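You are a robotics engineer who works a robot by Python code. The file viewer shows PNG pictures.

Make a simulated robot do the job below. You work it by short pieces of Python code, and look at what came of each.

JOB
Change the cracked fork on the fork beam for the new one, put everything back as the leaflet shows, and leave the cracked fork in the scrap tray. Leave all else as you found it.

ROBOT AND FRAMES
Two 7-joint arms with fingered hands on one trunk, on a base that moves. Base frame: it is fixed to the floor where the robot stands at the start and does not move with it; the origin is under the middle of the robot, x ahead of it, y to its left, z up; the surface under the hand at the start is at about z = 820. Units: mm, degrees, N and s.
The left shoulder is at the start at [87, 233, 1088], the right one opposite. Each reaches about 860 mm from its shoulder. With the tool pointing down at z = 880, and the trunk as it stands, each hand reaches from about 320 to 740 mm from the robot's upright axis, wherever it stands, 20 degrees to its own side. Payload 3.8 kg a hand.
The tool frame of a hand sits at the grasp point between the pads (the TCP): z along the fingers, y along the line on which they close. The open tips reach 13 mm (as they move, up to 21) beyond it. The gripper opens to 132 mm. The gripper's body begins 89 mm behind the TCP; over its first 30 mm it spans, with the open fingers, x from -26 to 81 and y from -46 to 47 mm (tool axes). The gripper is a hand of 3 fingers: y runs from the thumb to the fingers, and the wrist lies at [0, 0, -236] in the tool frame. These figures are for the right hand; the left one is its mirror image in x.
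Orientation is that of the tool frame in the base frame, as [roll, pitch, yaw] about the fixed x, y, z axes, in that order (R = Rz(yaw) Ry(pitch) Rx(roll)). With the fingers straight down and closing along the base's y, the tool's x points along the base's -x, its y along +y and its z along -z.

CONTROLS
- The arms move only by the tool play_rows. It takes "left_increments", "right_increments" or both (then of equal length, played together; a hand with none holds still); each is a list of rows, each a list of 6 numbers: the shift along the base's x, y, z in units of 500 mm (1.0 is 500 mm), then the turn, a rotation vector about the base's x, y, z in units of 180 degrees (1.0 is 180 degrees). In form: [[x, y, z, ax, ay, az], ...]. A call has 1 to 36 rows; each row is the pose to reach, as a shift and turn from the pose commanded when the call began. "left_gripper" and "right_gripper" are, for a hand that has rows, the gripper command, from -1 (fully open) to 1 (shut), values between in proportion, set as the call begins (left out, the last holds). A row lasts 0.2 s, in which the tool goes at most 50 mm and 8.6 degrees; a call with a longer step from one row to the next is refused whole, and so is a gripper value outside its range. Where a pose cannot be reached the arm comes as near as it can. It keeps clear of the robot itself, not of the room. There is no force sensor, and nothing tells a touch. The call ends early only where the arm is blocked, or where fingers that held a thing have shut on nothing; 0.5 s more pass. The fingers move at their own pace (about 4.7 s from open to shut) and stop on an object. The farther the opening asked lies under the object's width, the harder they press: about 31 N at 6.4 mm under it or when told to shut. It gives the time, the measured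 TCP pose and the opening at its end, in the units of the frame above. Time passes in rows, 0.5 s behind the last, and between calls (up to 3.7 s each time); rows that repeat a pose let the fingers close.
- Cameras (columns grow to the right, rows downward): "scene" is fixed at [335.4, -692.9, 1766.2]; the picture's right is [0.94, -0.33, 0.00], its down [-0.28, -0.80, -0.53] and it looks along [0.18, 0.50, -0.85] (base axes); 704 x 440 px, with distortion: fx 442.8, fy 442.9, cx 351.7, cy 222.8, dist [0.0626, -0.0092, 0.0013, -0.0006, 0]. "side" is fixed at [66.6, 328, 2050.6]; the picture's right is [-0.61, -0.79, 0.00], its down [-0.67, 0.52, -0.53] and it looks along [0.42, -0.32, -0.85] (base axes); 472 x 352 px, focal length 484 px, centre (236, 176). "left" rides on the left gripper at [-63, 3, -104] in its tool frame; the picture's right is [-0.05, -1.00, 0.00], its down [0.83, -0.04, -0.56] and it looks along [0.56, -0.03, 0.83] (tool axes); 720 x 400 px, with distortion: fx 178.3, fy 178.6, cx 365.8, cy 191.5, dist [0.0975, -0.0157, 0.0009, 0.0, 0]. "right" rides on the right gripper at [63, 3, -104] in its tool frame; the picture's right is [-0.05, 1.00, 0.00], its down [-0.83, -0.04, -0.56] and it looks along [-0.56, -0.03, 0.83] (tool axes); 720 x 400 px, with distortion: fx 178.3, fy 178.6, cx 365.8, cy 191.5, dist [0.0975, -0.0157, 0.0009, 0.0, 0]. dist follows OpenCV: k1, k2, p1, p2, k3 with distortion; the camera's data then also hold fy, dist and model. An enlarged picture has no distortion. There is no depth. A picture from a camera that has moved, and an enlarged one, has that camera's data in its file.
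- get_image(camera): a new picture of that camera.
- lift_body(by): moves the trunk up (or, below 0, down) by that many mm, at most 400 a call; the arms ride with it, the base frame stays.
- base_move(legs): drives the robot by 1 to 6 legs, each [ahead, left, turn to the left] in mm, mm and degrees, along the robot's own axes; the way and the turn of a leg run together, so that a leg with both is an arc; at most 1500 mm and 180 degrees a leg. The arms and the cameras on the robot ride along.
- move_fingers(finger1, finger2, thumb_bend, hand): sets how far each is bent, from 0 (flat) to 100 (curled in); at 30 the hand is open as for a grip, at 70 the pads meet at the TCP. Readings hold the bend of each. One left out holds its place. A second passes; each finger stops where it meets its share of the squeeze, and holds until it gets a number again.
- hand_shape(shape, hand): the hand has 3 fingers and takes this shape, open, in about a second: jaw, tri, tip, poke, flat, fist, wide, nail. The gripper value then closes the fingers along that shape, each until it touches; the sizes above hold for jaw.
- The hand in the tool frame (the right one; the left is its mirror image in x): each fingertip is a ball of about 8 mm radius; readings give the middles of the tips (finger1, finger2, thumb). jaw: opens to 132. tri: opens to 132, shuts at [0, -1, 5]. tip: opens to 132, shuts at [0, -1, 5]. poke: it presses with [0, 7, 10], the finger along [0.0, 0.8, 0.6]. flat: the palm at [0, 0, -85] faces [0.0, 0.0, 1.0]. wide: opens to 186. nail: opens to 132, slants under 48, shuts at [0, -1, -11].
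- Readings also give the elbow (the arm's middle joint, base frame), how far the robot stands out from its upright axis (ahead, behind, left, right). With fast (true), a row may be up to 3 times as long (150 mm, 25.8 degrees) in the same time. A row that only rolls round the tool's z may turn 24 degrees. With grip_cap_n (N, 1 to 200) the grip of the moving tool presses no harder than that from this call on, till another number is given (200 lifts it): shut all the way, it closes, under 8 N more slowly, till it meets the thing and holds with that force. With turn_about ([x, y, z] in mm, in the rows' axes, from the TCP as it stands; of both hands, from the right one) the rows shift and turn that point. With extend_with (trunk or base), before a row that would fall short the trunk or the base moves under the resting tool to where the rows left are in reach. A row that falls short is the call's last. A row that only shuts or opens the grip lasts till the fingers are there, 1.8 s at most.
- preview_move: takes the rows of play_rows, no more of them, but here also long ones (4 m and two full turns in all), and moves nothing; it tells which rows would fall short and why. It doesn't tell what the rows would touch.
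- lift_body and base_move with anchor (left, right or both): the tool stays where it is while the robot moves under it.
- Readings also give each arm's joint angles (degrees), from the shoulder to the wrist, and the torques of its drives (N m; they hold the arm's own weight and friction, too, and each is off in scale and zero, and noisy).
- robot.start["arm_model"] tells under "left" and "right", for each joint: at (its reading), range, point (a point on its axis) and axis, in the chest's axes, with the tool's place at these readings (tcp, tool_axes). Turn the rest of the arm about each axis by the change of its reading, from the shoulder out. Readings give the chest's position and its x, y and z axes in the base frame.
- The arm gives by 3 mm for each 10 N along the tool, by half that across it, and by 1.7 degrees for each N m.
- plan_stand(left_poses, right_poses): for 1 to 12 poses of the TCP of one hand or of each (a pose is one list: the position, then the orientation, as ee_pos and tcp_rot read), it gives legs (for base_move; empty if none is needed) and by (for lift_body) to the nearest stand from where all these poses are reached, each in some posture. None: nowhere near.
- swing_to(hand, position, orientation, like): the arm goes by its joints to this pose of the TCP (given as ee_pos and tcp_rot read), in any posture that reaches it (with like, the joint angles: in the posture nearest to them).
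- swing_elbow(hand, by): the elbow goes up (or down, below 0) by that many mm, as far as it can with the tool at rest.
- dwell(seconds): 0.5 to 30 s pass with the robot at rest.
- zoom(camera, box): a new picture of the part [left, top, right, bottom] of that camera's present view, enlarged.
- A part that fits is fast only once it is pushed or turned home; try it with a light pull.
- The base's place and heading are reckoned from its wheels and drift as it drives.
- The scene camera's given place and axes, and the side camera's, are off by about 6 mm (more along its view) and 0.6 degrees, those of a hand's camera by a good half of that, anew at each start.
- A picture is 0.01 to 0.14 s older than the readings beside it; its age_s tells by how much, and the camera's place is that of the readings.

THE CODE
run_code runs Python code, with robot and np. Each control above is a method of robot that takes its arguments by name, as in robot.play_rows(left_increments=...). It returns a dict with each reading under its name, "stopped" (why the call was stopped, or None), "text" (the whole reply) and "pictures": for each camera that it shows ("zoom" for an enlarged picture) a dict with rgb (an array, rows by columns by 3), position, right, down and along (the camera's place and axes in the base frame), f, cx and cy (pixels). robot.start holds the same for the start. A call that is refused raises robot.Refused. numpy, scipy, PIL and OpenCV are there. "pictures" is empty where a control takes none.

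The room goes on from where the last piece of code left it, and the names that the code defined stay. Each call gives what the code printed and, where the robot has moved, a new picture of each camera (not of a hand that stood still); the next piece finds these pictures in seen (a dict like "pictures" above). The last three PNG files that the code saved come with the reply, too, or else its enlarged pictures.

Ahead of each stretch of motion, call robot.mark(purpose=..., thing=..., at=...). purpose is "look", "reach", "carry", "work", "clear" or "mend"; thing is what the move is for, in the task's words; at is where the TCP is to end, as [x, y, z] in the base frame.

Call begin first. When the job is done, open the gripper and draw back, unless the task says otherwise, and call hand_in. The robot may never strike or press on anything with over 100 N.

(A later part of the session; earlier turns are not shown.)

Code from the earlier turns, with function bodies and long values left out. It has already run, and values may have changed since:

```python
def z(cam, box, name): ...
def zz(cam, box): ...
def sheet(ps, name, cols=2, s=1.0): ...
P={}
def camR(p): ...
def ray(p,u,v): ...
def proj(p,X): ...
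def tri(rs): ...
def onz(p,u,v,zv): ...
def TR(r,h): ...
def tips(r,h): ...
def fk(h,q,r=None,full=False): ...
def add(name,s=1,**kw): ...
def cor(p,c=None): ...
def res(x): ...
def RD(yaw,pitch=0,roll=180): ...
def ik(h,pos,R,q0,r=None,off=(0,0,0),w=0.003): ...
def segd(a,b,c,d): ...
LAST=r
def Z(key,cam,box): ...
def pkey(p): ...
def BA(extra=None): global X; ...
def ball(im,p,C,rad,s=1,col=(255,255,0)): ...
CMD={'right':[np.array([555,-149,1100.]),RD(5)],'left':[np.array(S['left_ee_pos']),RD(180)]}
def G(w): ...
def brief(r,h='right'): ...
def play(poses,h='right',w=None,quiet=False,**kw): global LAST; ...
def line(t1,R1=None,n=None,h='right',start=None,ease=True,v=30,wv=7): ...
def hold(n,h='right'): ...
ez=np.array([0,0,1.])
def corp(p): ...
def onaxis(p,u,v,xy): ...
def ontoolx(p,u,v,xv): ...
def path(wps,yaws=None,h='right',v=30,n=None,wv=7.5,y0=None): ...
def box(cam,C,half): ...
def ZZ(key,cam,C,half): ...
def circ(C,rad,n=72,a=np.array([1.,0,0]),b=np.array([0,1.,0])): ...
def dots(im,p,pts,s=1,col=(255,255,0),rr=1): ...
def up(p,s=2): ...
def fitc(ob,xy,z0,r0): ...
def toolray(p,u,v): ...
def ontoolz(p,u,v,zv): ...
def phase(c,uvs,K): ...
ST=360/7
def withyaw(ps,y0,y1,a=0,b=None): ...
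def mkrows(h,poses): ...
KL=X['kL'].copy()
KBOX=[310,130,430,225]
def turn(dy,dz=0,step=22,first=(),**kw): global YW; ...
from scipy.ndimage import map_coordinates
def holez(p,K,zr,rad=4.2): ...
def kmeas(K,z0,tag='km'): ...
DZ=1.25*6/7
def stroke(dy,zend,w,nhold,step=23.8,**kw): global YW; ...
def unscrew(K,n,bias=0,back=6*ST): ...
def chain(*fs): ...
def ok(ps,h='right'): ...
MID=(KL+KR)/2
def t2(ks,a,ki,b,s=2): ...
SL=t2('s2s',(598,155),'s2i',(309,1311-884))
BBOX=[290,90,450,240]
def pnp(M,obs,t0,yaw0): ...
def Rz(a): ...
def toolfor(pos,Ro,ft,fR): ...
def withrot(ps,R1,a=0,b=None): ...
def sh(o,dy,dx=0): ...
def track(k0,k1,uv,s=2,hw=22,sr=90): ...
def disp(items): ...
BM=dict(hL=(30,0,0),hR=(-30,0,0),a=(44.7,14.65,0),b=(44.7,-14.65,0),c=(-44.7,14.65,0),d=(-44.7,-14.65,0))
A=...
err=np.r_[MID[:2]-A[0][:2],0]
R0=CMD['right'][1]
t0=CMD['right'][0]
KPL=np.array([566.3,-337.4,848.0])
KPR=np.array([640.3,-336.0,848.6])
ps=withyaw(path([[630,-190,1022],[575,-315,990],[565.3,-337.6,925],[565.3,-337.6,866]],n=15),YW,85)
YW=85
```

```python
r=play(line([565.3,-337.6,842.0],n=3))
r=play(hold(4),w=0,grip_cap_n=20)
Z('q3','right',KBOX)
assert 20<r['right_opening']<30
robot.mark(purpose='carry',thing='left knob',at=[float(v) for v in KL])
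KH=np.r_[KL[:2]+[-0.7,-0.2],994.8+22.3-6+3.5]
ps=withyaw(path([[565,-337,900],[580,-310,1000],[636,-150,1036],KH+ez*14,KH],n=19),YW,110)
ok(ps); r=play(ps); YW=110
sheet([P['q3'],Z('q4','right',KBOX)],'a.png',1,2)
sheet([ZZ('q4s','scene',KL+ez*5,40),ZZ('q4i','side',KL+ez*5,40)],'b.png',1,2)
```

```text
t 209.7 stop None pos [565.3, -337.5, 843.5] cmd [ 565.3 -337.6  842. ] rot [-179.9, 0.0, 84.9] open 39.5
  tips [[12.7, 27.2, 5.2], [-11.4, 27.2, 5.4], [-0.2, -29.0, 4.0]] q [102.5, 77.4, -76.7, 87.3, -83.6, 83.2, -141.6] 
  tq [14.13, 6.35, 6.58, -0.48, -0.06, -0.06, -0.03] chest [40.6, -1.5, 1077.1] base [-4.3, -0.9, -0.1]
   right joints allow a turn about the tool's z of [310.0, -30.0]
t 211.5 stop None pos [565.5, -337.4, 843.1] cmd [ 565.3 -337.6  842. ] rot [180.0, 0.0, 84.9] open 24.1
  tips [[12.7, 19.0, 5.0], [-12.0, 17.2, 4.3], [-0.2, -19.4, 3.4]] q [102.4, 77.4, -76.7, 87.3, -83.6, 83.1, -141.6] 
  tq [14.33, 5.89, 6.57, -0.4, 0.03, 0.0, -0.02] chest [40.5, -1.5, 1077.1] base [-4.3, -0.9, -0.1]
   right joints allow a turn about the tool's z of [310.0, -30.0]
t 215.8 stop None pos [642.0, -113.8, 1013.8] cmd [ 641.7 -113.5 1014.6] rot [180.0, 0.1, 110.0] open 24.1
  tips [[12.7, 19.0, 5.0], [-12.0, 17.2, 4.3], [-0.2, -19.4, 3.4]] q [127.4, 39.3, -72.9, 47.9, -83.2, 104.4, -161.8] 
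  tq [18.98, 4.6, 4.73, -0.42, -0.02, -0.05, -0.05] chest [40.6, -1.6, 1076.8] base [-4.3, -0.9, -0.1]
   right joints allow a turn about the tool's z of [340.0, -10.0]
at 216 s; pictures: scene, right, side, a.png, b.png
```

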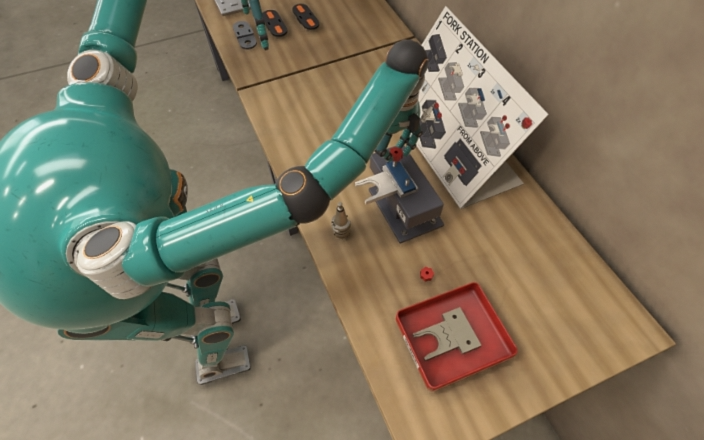

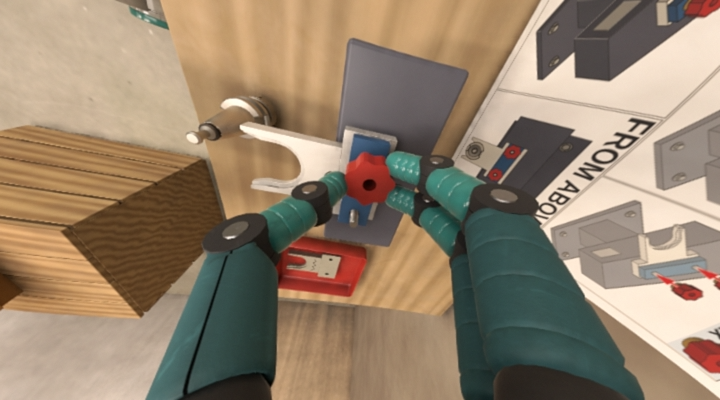

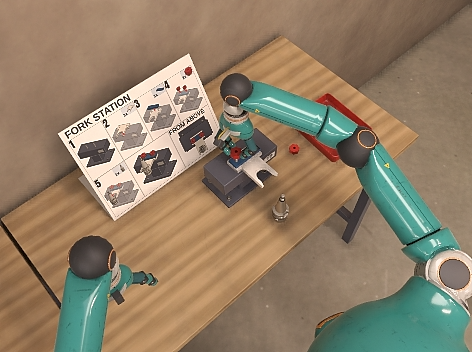

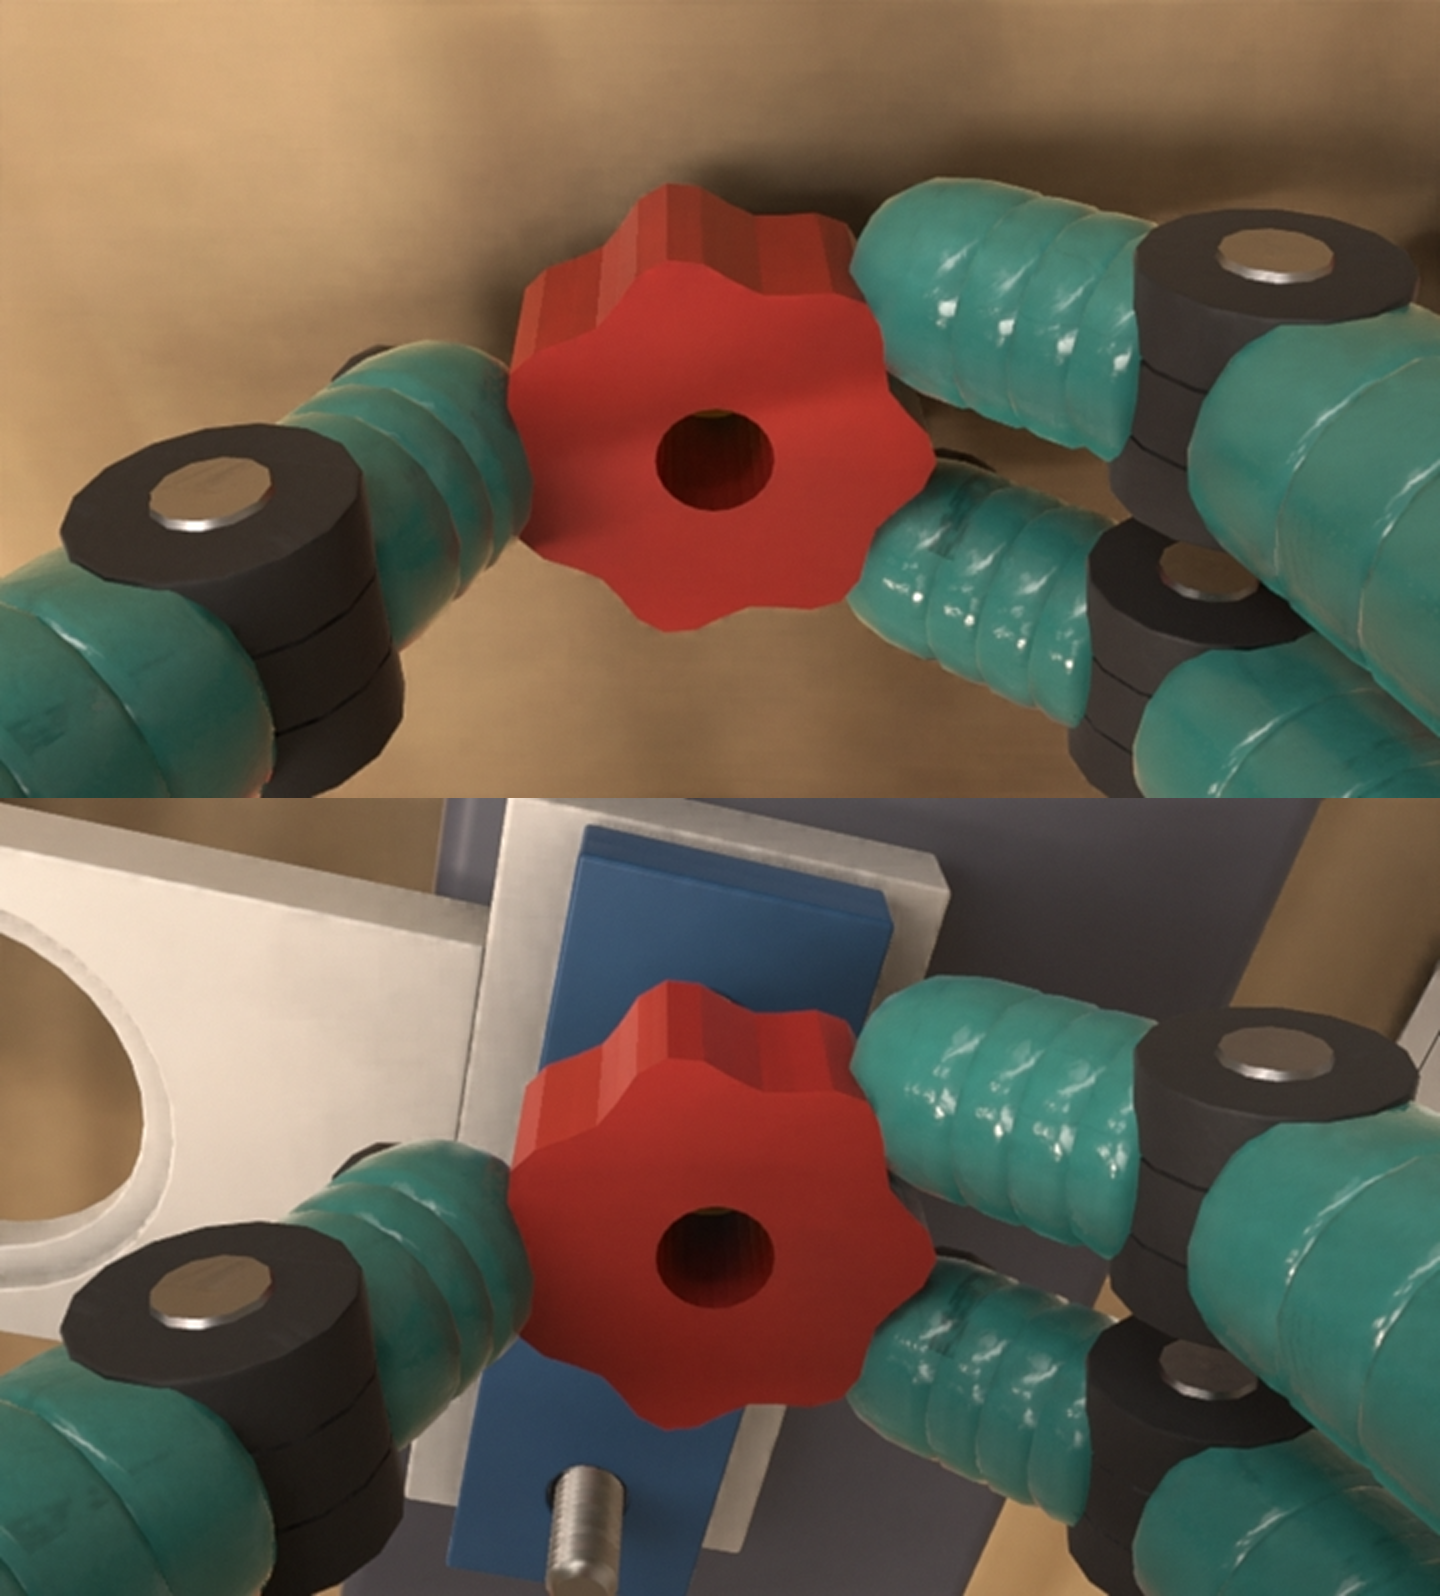

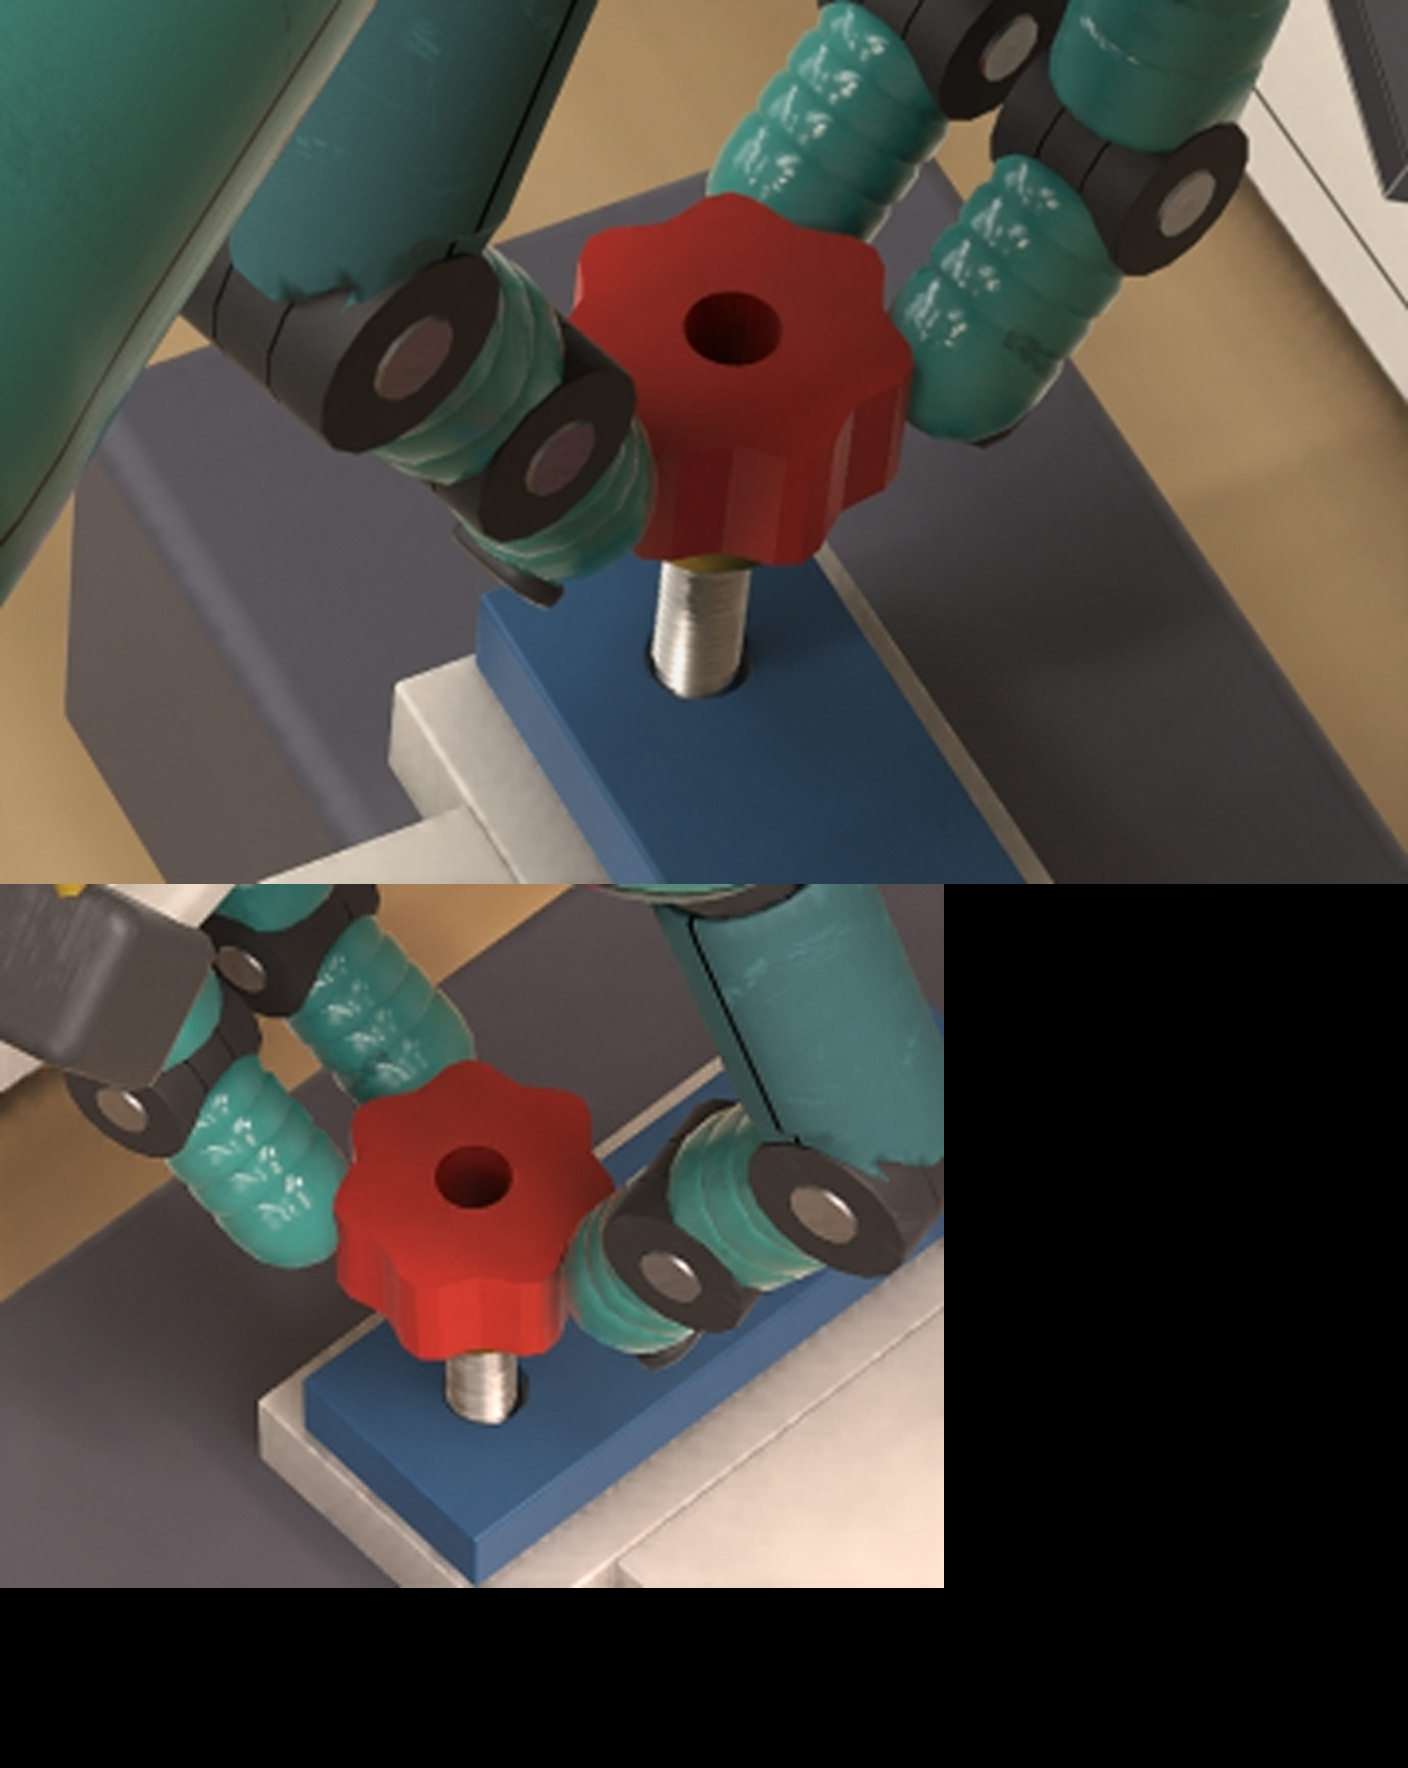

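```python
def holepx(p,C,rad=4.2,rng=14):
    q=cor(p); I=p['rgb'].astype(float); red=I[...,0]-I[...,1]
    a=proj(q,circ(C,rad-.35,36))-.5; b=proj(q,circ(C,rad+.35,36))-.5
    def sc(d):
        e=map_coordinates(red,(b+d).T[::-1],order=1)-map_coordinates(red,(a+d).T[::-1],order=1); return np.mean(np.sign(e)*np.sqrt(np.abs(e)))
    d=max((np.array([i,j],float) for i in range(-rng,rng+1) for j in range(-rng,rng+1)),key=sc)
    d=max((d+[i,j] for i in np.arange(-1,1.01,.2) for j in np.arange(-1,1.01,.2)),key=sc)
    return proj(q,C)+d,sc(d)
def kpos(K,tag='kp'):
    C=np.array(LAST['right_ee_pos'])+ez*5.5
    a=ZZ(tag+'s','scene',K+ez*5,45); b=ZZ(tag+'i','side',K+ez*5,45); c=Z(tag+'r','right',KBOX)
    (ua,sa),(ub,sb)=holepx(a,C),holepx(b,C)
    Y,e=tri([ray(cor(a),*ua),ray(cor(b),*ub)]); print('knob top',Y,'off',Y-K,e,round(sa,1),round(sb,1))
    sheet([a,b,c],'a.png',2,1.2); return Y
Y=kpos(KL); print(t2('q4s',(732.5,329),'q4i',(474,1177-884)))
err=np.r_[SL[0][:2]-Y[:2],0]
r=play(line(CMD['right'][0]+err-ez*(Y[2]-22.3-994.8-1.0),n=1))
Y=kpos(KL)
```

```text
knob top [ 642.6 -112.3 1020.7] off [ 0.2  1.  20.9] [0.0, 0.0] 5.4 4.9
(array([ 642.5, -112.5, 1020.9]), [0.1, 0.1])
t 216.4 stop None pos [640.9, -114.4, 1012.0] cmd [ 641.4 -114.4 1012. ] rot [180.0, 0.1, 109.8] open 24.1
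  tips [[12.7, 19.0, 5.0], [-12.0, 17.2, 4.3], [-0.2, -19.4, 3.4]] q [127.0, 39.8, -72.8, 48.8, -83.2, 104.1, -161.5] 
  tq [19.16, 5.47, 5.07, -0.25, 0.01, 0.01, 0.03] chest [40.7, -1.5, 1076.8] base [-4.3, -0.9, -0.1]
   right joints allow a turn about the tool's z of [340.0, -10.0]
knob top [ 642.3 -113.7 1017.7] off [-0.2 -0.4 17.9] [0.1, 0.1] 5.5 4.9
at 216 s; pictures: scene, side, a.png
```

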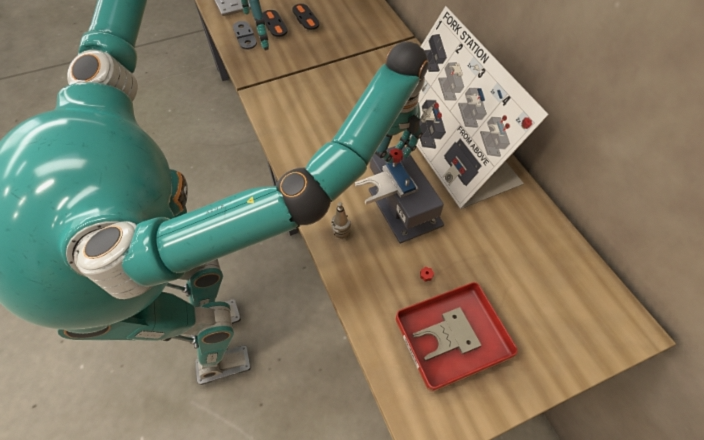

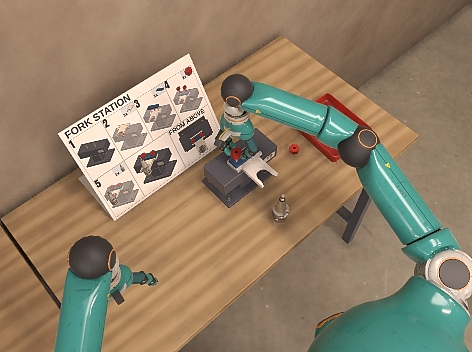

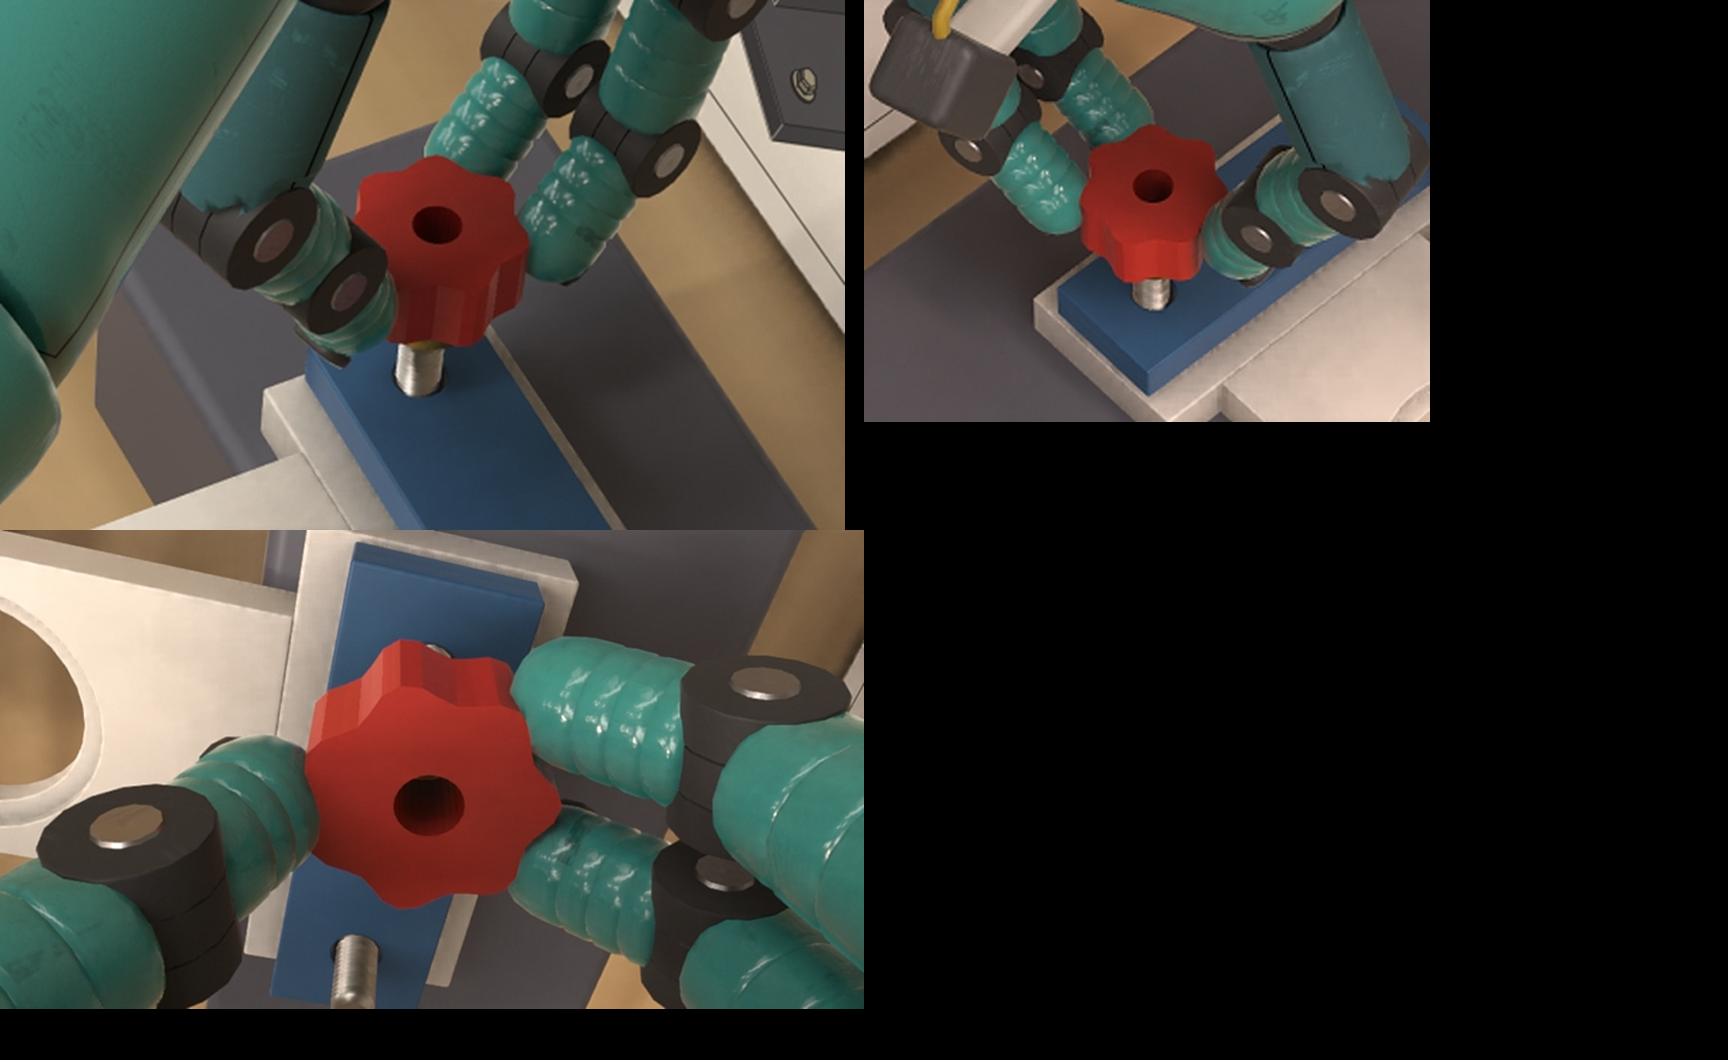

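```python
t0=CMD['right'][0]+[0,0.4,0]; R0=CMD['right'][1]
r=play([(t0-ez*k,R0) for k in (1,3,5)])
Y=kpos(KL)
if Y[2]<1014:
    r=play([(t0-ez*k,R0) for k in (8,11,13.8)])
    Y=kpos(KL)
```

```text
t 217.3 stop None pos [641.1, -114.0, 1007.2] cmd [ 641.4 -114.  1007. ] rot [179.9, 0.2, 109.9] open 24.1
  tips [[12.7, 19.0, 5.0], [-12.0, 17.2, 4.3], [-0.2, -19.4, 3.4]] q [126.6, 39.8, -72.9, 49.3, -83.3, 103.7, -161.2] 
  tq [18.91, 5.38, 5.01, -0.26, -0.02, -0.01, 0.0] chest [40.7, -1.5, 1076.8] base [-4.3, -0.9, -0.1]
   right joints allow a turn about the tool's z of [340.0, -10.0]
knob top [ 642.4 -112.7 1013.1] off [ 0.   0.5 13.3] [0.0, 0.0] 5.4 5.1
t 218.2 stop None pos [642.5, -113.6, 998.1] cmd [ 641.4 -114.   998.2] rot [-180.0, 0.2, 109.8] open 24.0
  tips [[12.7, 19.0, 5.0], [-12.0, 17.2, 4.3], [-0.1, -21.5, 2.8]] q [125.7, 40.0, -73.0, 50.2, -83.4, 102.9, -160.8] 
  tq [18.79, 4.87, 4.95, -0.2, -0.16, -0.33, 0.05] chest [40.4, -1.5, 1076.8] base [-4.3, -0.9, -0.1]
   right joints allow a turn about the tool's z of [330.0, -10.0]
knob top [ 642.4 -113.2 1004.6] off [-0.1  0.1  4.8] [0.0, 0.0] 5.7 5.2
at 218 s; pictures: scene, right, side, a.png
```

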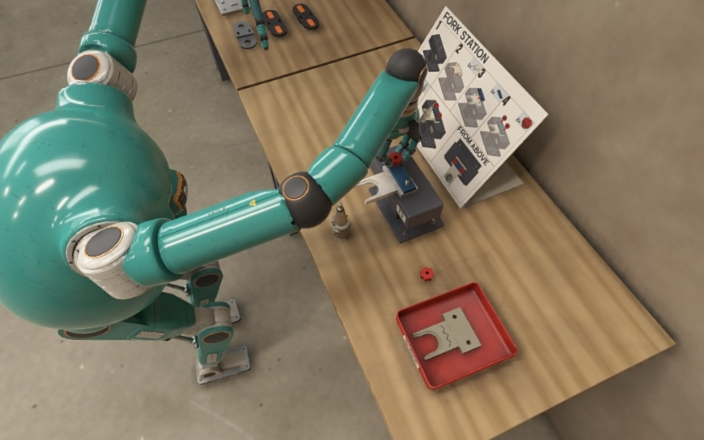

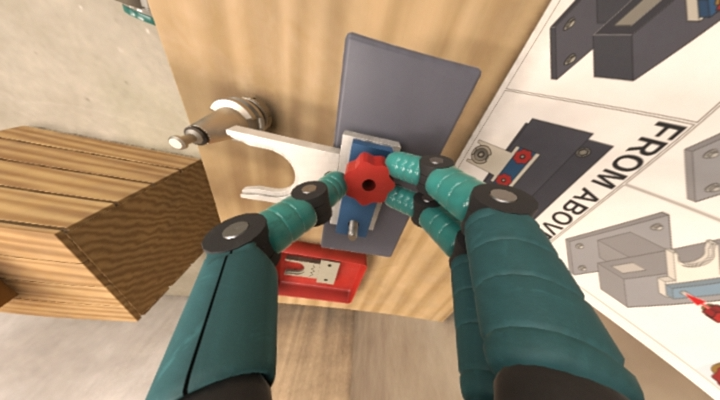

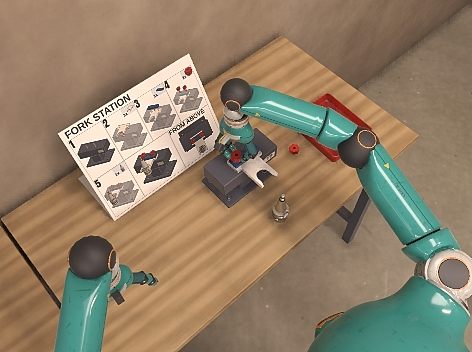

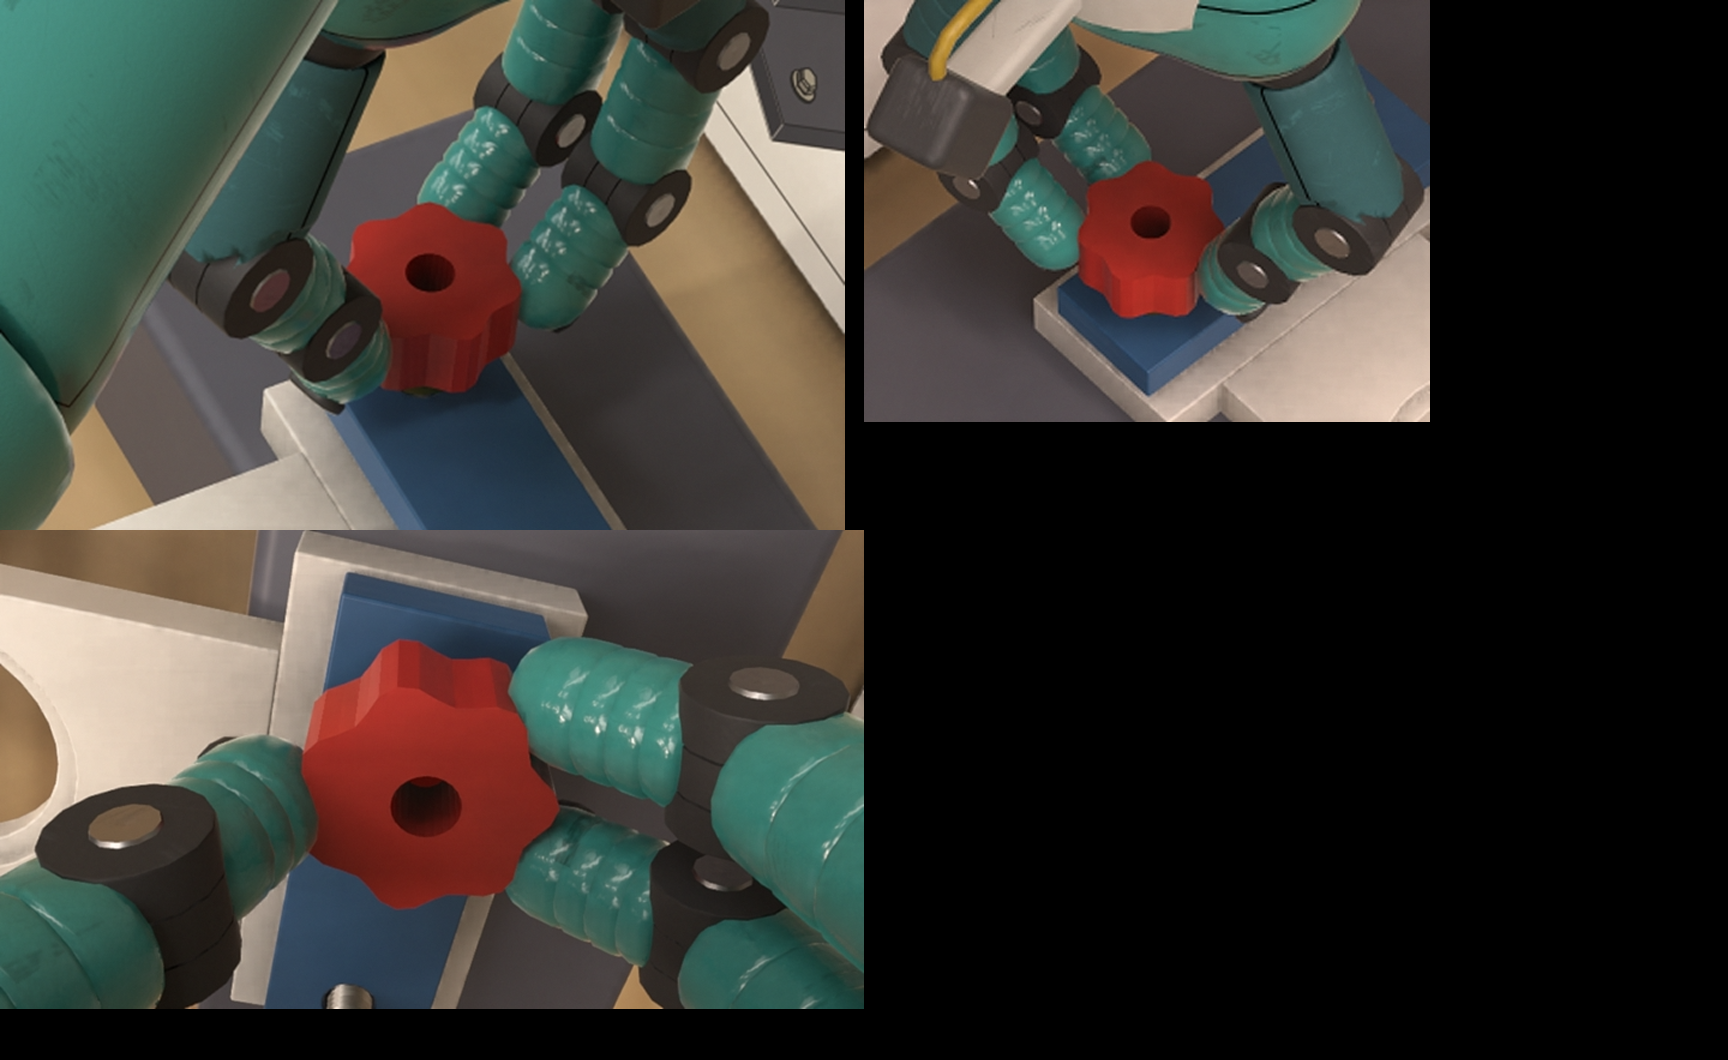

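```python
def stroke(dy,zend,w,nhold,step=23.8,xy=None,**kw):
    global YW
    t0=CMD['right'][0]; n=int(np.ceil(abs(dy)/step)); t1=np.r_[t0[:2] if xy is None else xy,zend]
    ps=hold(nhold)+[(t0+(t1-t0)*(i+1)/n,RD(YW+dy*(i+1)/n)) for i in range(n)]
    r=play(ps,w=w,quiet=True,**kw); YW+=dy
    assert not r['stopped'], r['stopped']
    return r
robot.mark(purpose='work',thing='left knob',at=[float(v) for v in KL-ez*5.5])
stroke(-6*ST,CMD['right'][0][2]-DZ-0.7,None,0,xy=SL[0][:2])
a,b=kmeas(KL,1003.5); print(LAST['right_tcp_rot'],YW)
```

```text
knob top: scene [2.48, 1008.0, 0.2] side [6.05, 1003.3, -0.0] expected 1003.5 tcp [642.9, -113.4, 997.8] open 23.9 tq [17.97, 3.85, 4.36, -0.68, 0.45, 0.37, 0.05] q7 146.6 t 221.1
[180.0, 0.3, 161.4] -198.57142857142856
at 221 s; pictures: scene, right, side, a.png
```

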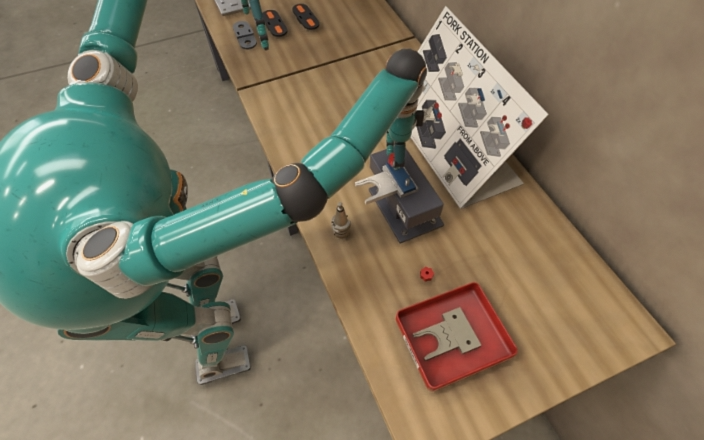

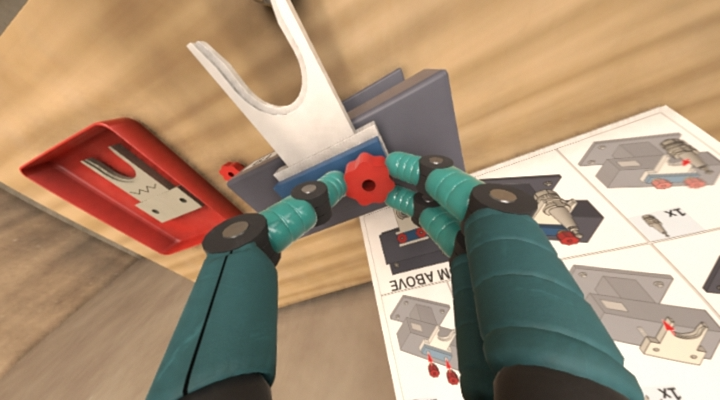

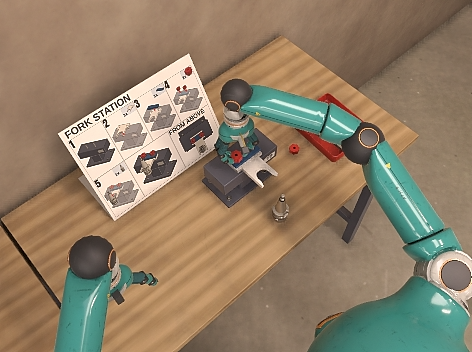

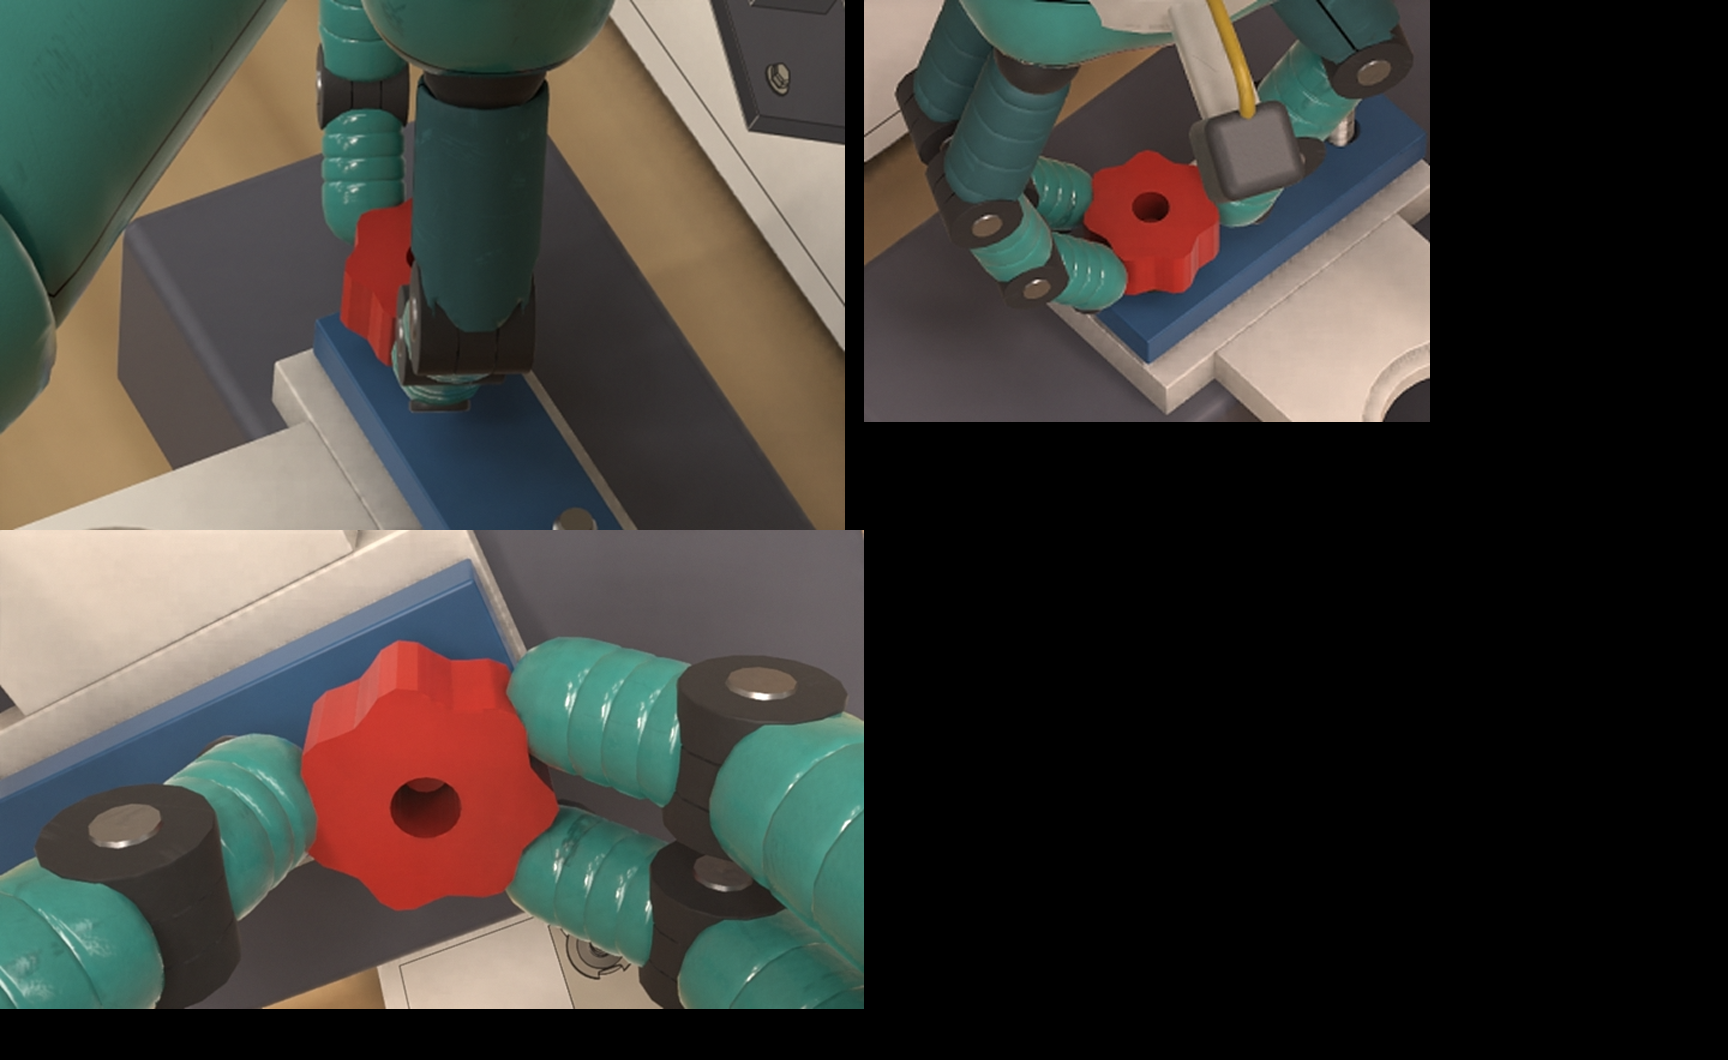

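```python
def screw(K,rem,rest):
    zg=K[2]+rem-5.6
    r=stroke(6*ST,zg,37,3); g=r['right_ee_pos']
    stroke(-6*ST,zg-DZ-0.3,0,3,grip_cap_n=200); print('grip at',g,'rot',LAST['right_tcp_rot'])
    return kmeas(K,K[2]+rem-DZ)[1]-rest
rem=b-999.38
for i in range(3):
    new=screw(KL,rem,999.38); print('left to go',round(new,2))
    good=abs(rem-new-DZ)<0.3; rem=new
    if not good: break
```

```text
grip at [642.8, -113.0, 997.9] rot [179.8, 0.0, 161.3]
   knob top: scene [2.48, 1004.93, -0.2] side [6.01, 1002.23, -0.0] expected 1002.63 tcp [642.6, -113.7, 995.1] open 24.5 tq [22.34, 4.92, 5.71, -2.58, -0.2, 0.01, -0.03] q7 146.3 t 230.6
left to go 2.85
grip at [641.8, -113.8, 996.8] rot [179.8, 0.0, 161.4]
   knob top: scene [2.44, 1004.16, -0.2] side [6.08, 1001.16, -0.0] expected 1001.56 tcp [642.7, -113.0, 994.9] open 24.5 tq [20.78, 5.36, 5.45, -2.15, -0.32, -0.07, -0.04] q7 146.5 t 240.3
left to go 1.78
grip at [643.3, -113.7, 995.9] rot [179.9, 0.0, 161.4]
   knob top: scene [2.45, 1003.39, 0.2] side [6.21, 1000.09, -0.0] expected 1000.49 tcp [642.4, -112.5, 994.5] open 25.3 tq [19.41, 5.07, 4.82, -2.06, -0.17, 0.13, 0.02] q7 146.5 t 249.2
left to go 0.71
at 249 s; pictures: scene, right, side, a.png
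```

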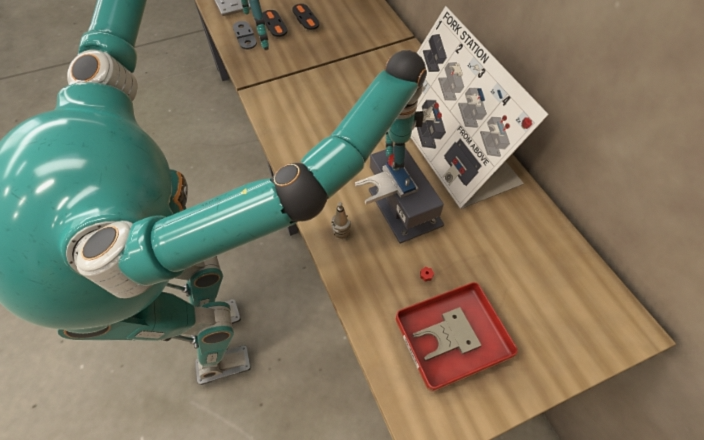

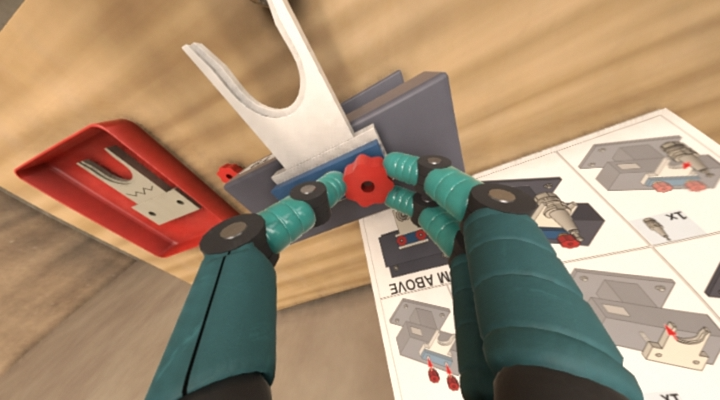

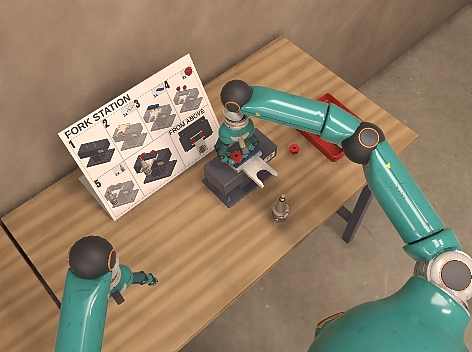

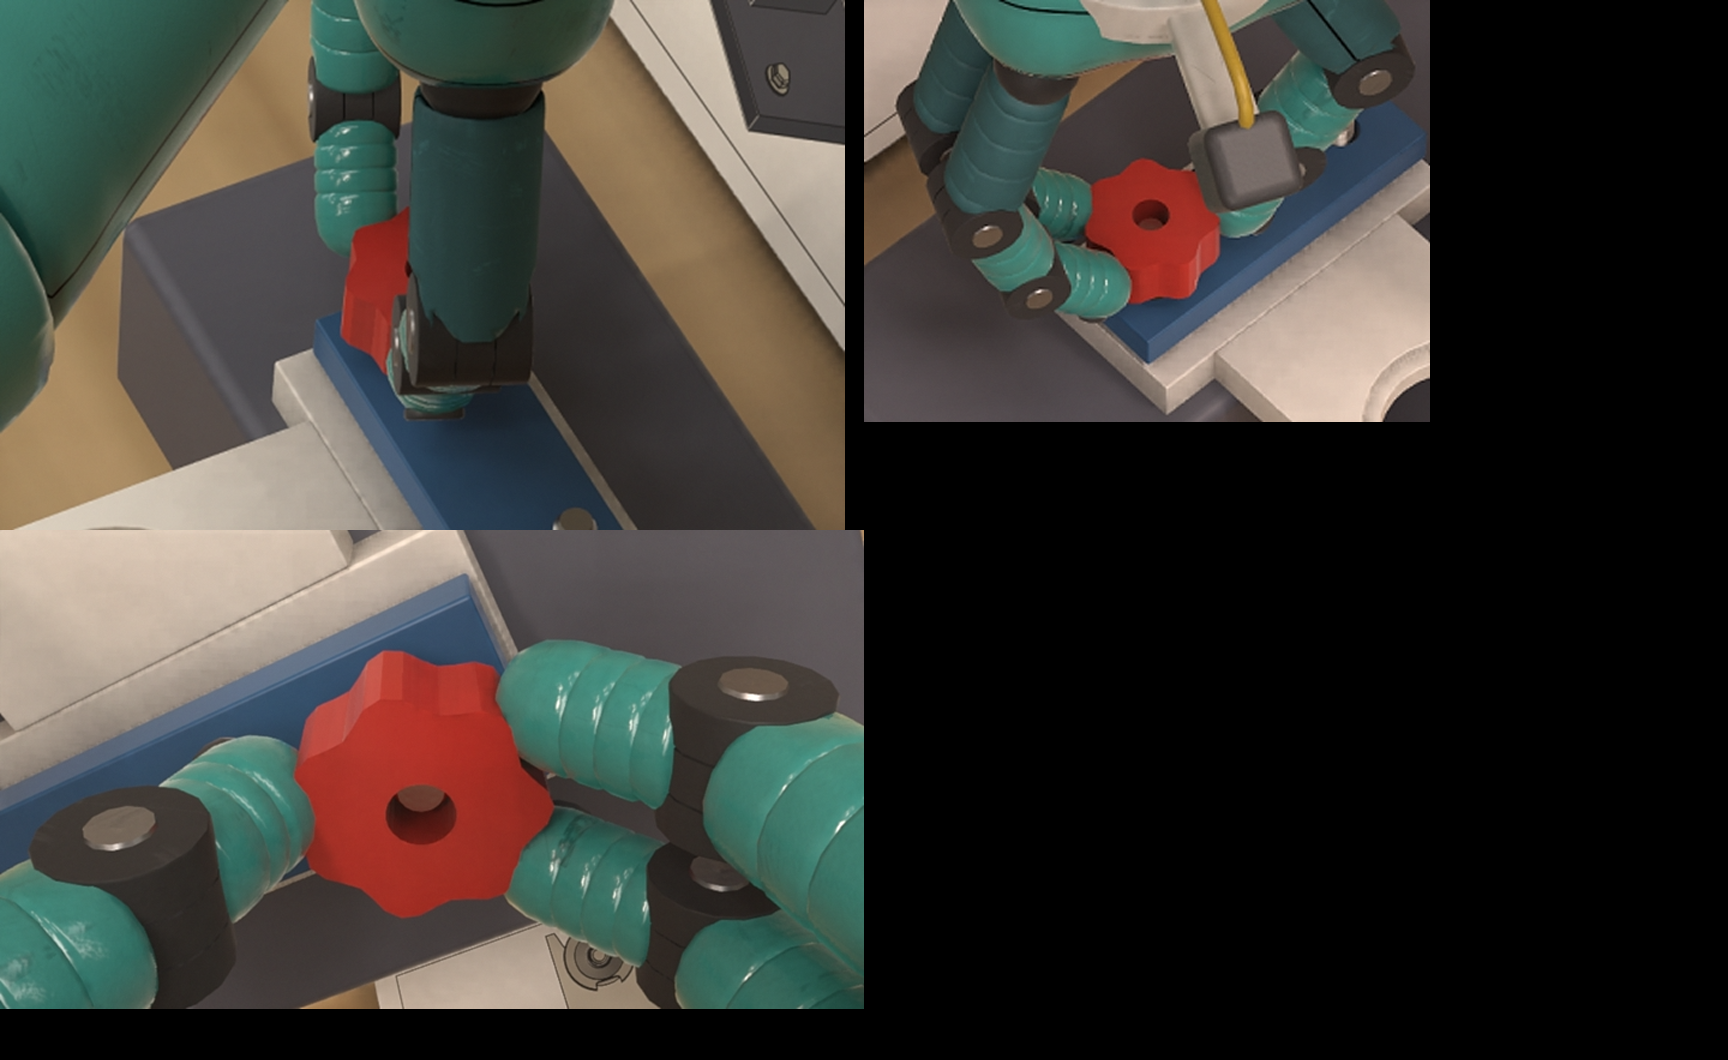

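```python
zg=KL[2]+rem-5.6
stroke(6*ST+3,zg,37,3)
stroke(-175,zg-0.7,0,3)
def kphase(p):
    """angle of the knob's lobes in the tool frame, from the far outline of its top face"""
    t,R=TR(p['r'],'right'); q=cor(p)
    u,s=holepx(p,t+R@[-0.3,0.6,-5.7],rng=16)
    C=onz(q,u[0],u[1],t[2]+5.7)
    I=p['rgb'].astype(float); red=(I[...,0]-I[...,1])/(I.sum(2)+20)
    th=np.radians(np.arange(140,222,2)); rr=np.arange(11,18,.05); out=[]
    for a in th:
        pts=C+rr[:,None]*(R@[np.cos(a),-np.sin(a),0]); v=map_coordinates(red,(proj(q,pts)-.5).T[::-1],order=1)
        out.append(rr[np.argmax(v<0.2)])
    out=np.array(out); M=np.c_[np.ones_like(th),np.cos(7*th),np.sin(7*th)]; c=np.linalg.lstsq(M,out,rcond=None)[0]
    return round(float(np.degrees(np.arctan2(c[2],c[1]))/7),1),round(float(c[0]),1)
def tight(K):
    kmeas(K,K[2]); print('   yaw cmd',round(YW,1),'is',LAST['right_tcp_rot'][2],'phase',kphase(P['kmr']))
tight(KL)
r=turn(-35,dz=-0.1,step=12,quiet=True); tight(KL)
```

```text
knob top: scene [5.45, 999.78, -0.0] side [5.31, 999.48, -0.0] expected 999.78 tcp [643.4, -113.7, 993.2] open 24.4 tq [20.68, 7.12, 4.8, -1.69, -0.74, 0.03, 0.03] q7 11.2 t 257.4
   yaw cmd -62.0 is -62.4 phase (10.4, 15.1)
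   knob top: scene [4.97, 999.68, -0.0] side [2.03, 999.48, 0.2] expected 999.78 tcp [643.9, -113.9, 993.1] open 24.4 tq [20.57, 6.26, 4.52, -1.75, -0.46, 0.65, 0.03] q7 46.0 t 258.4
   yaw cmd -97.0 is -97.2 phase (10.3, 14.8)
at 258 s; pictures: scene, right, side, a.png
```

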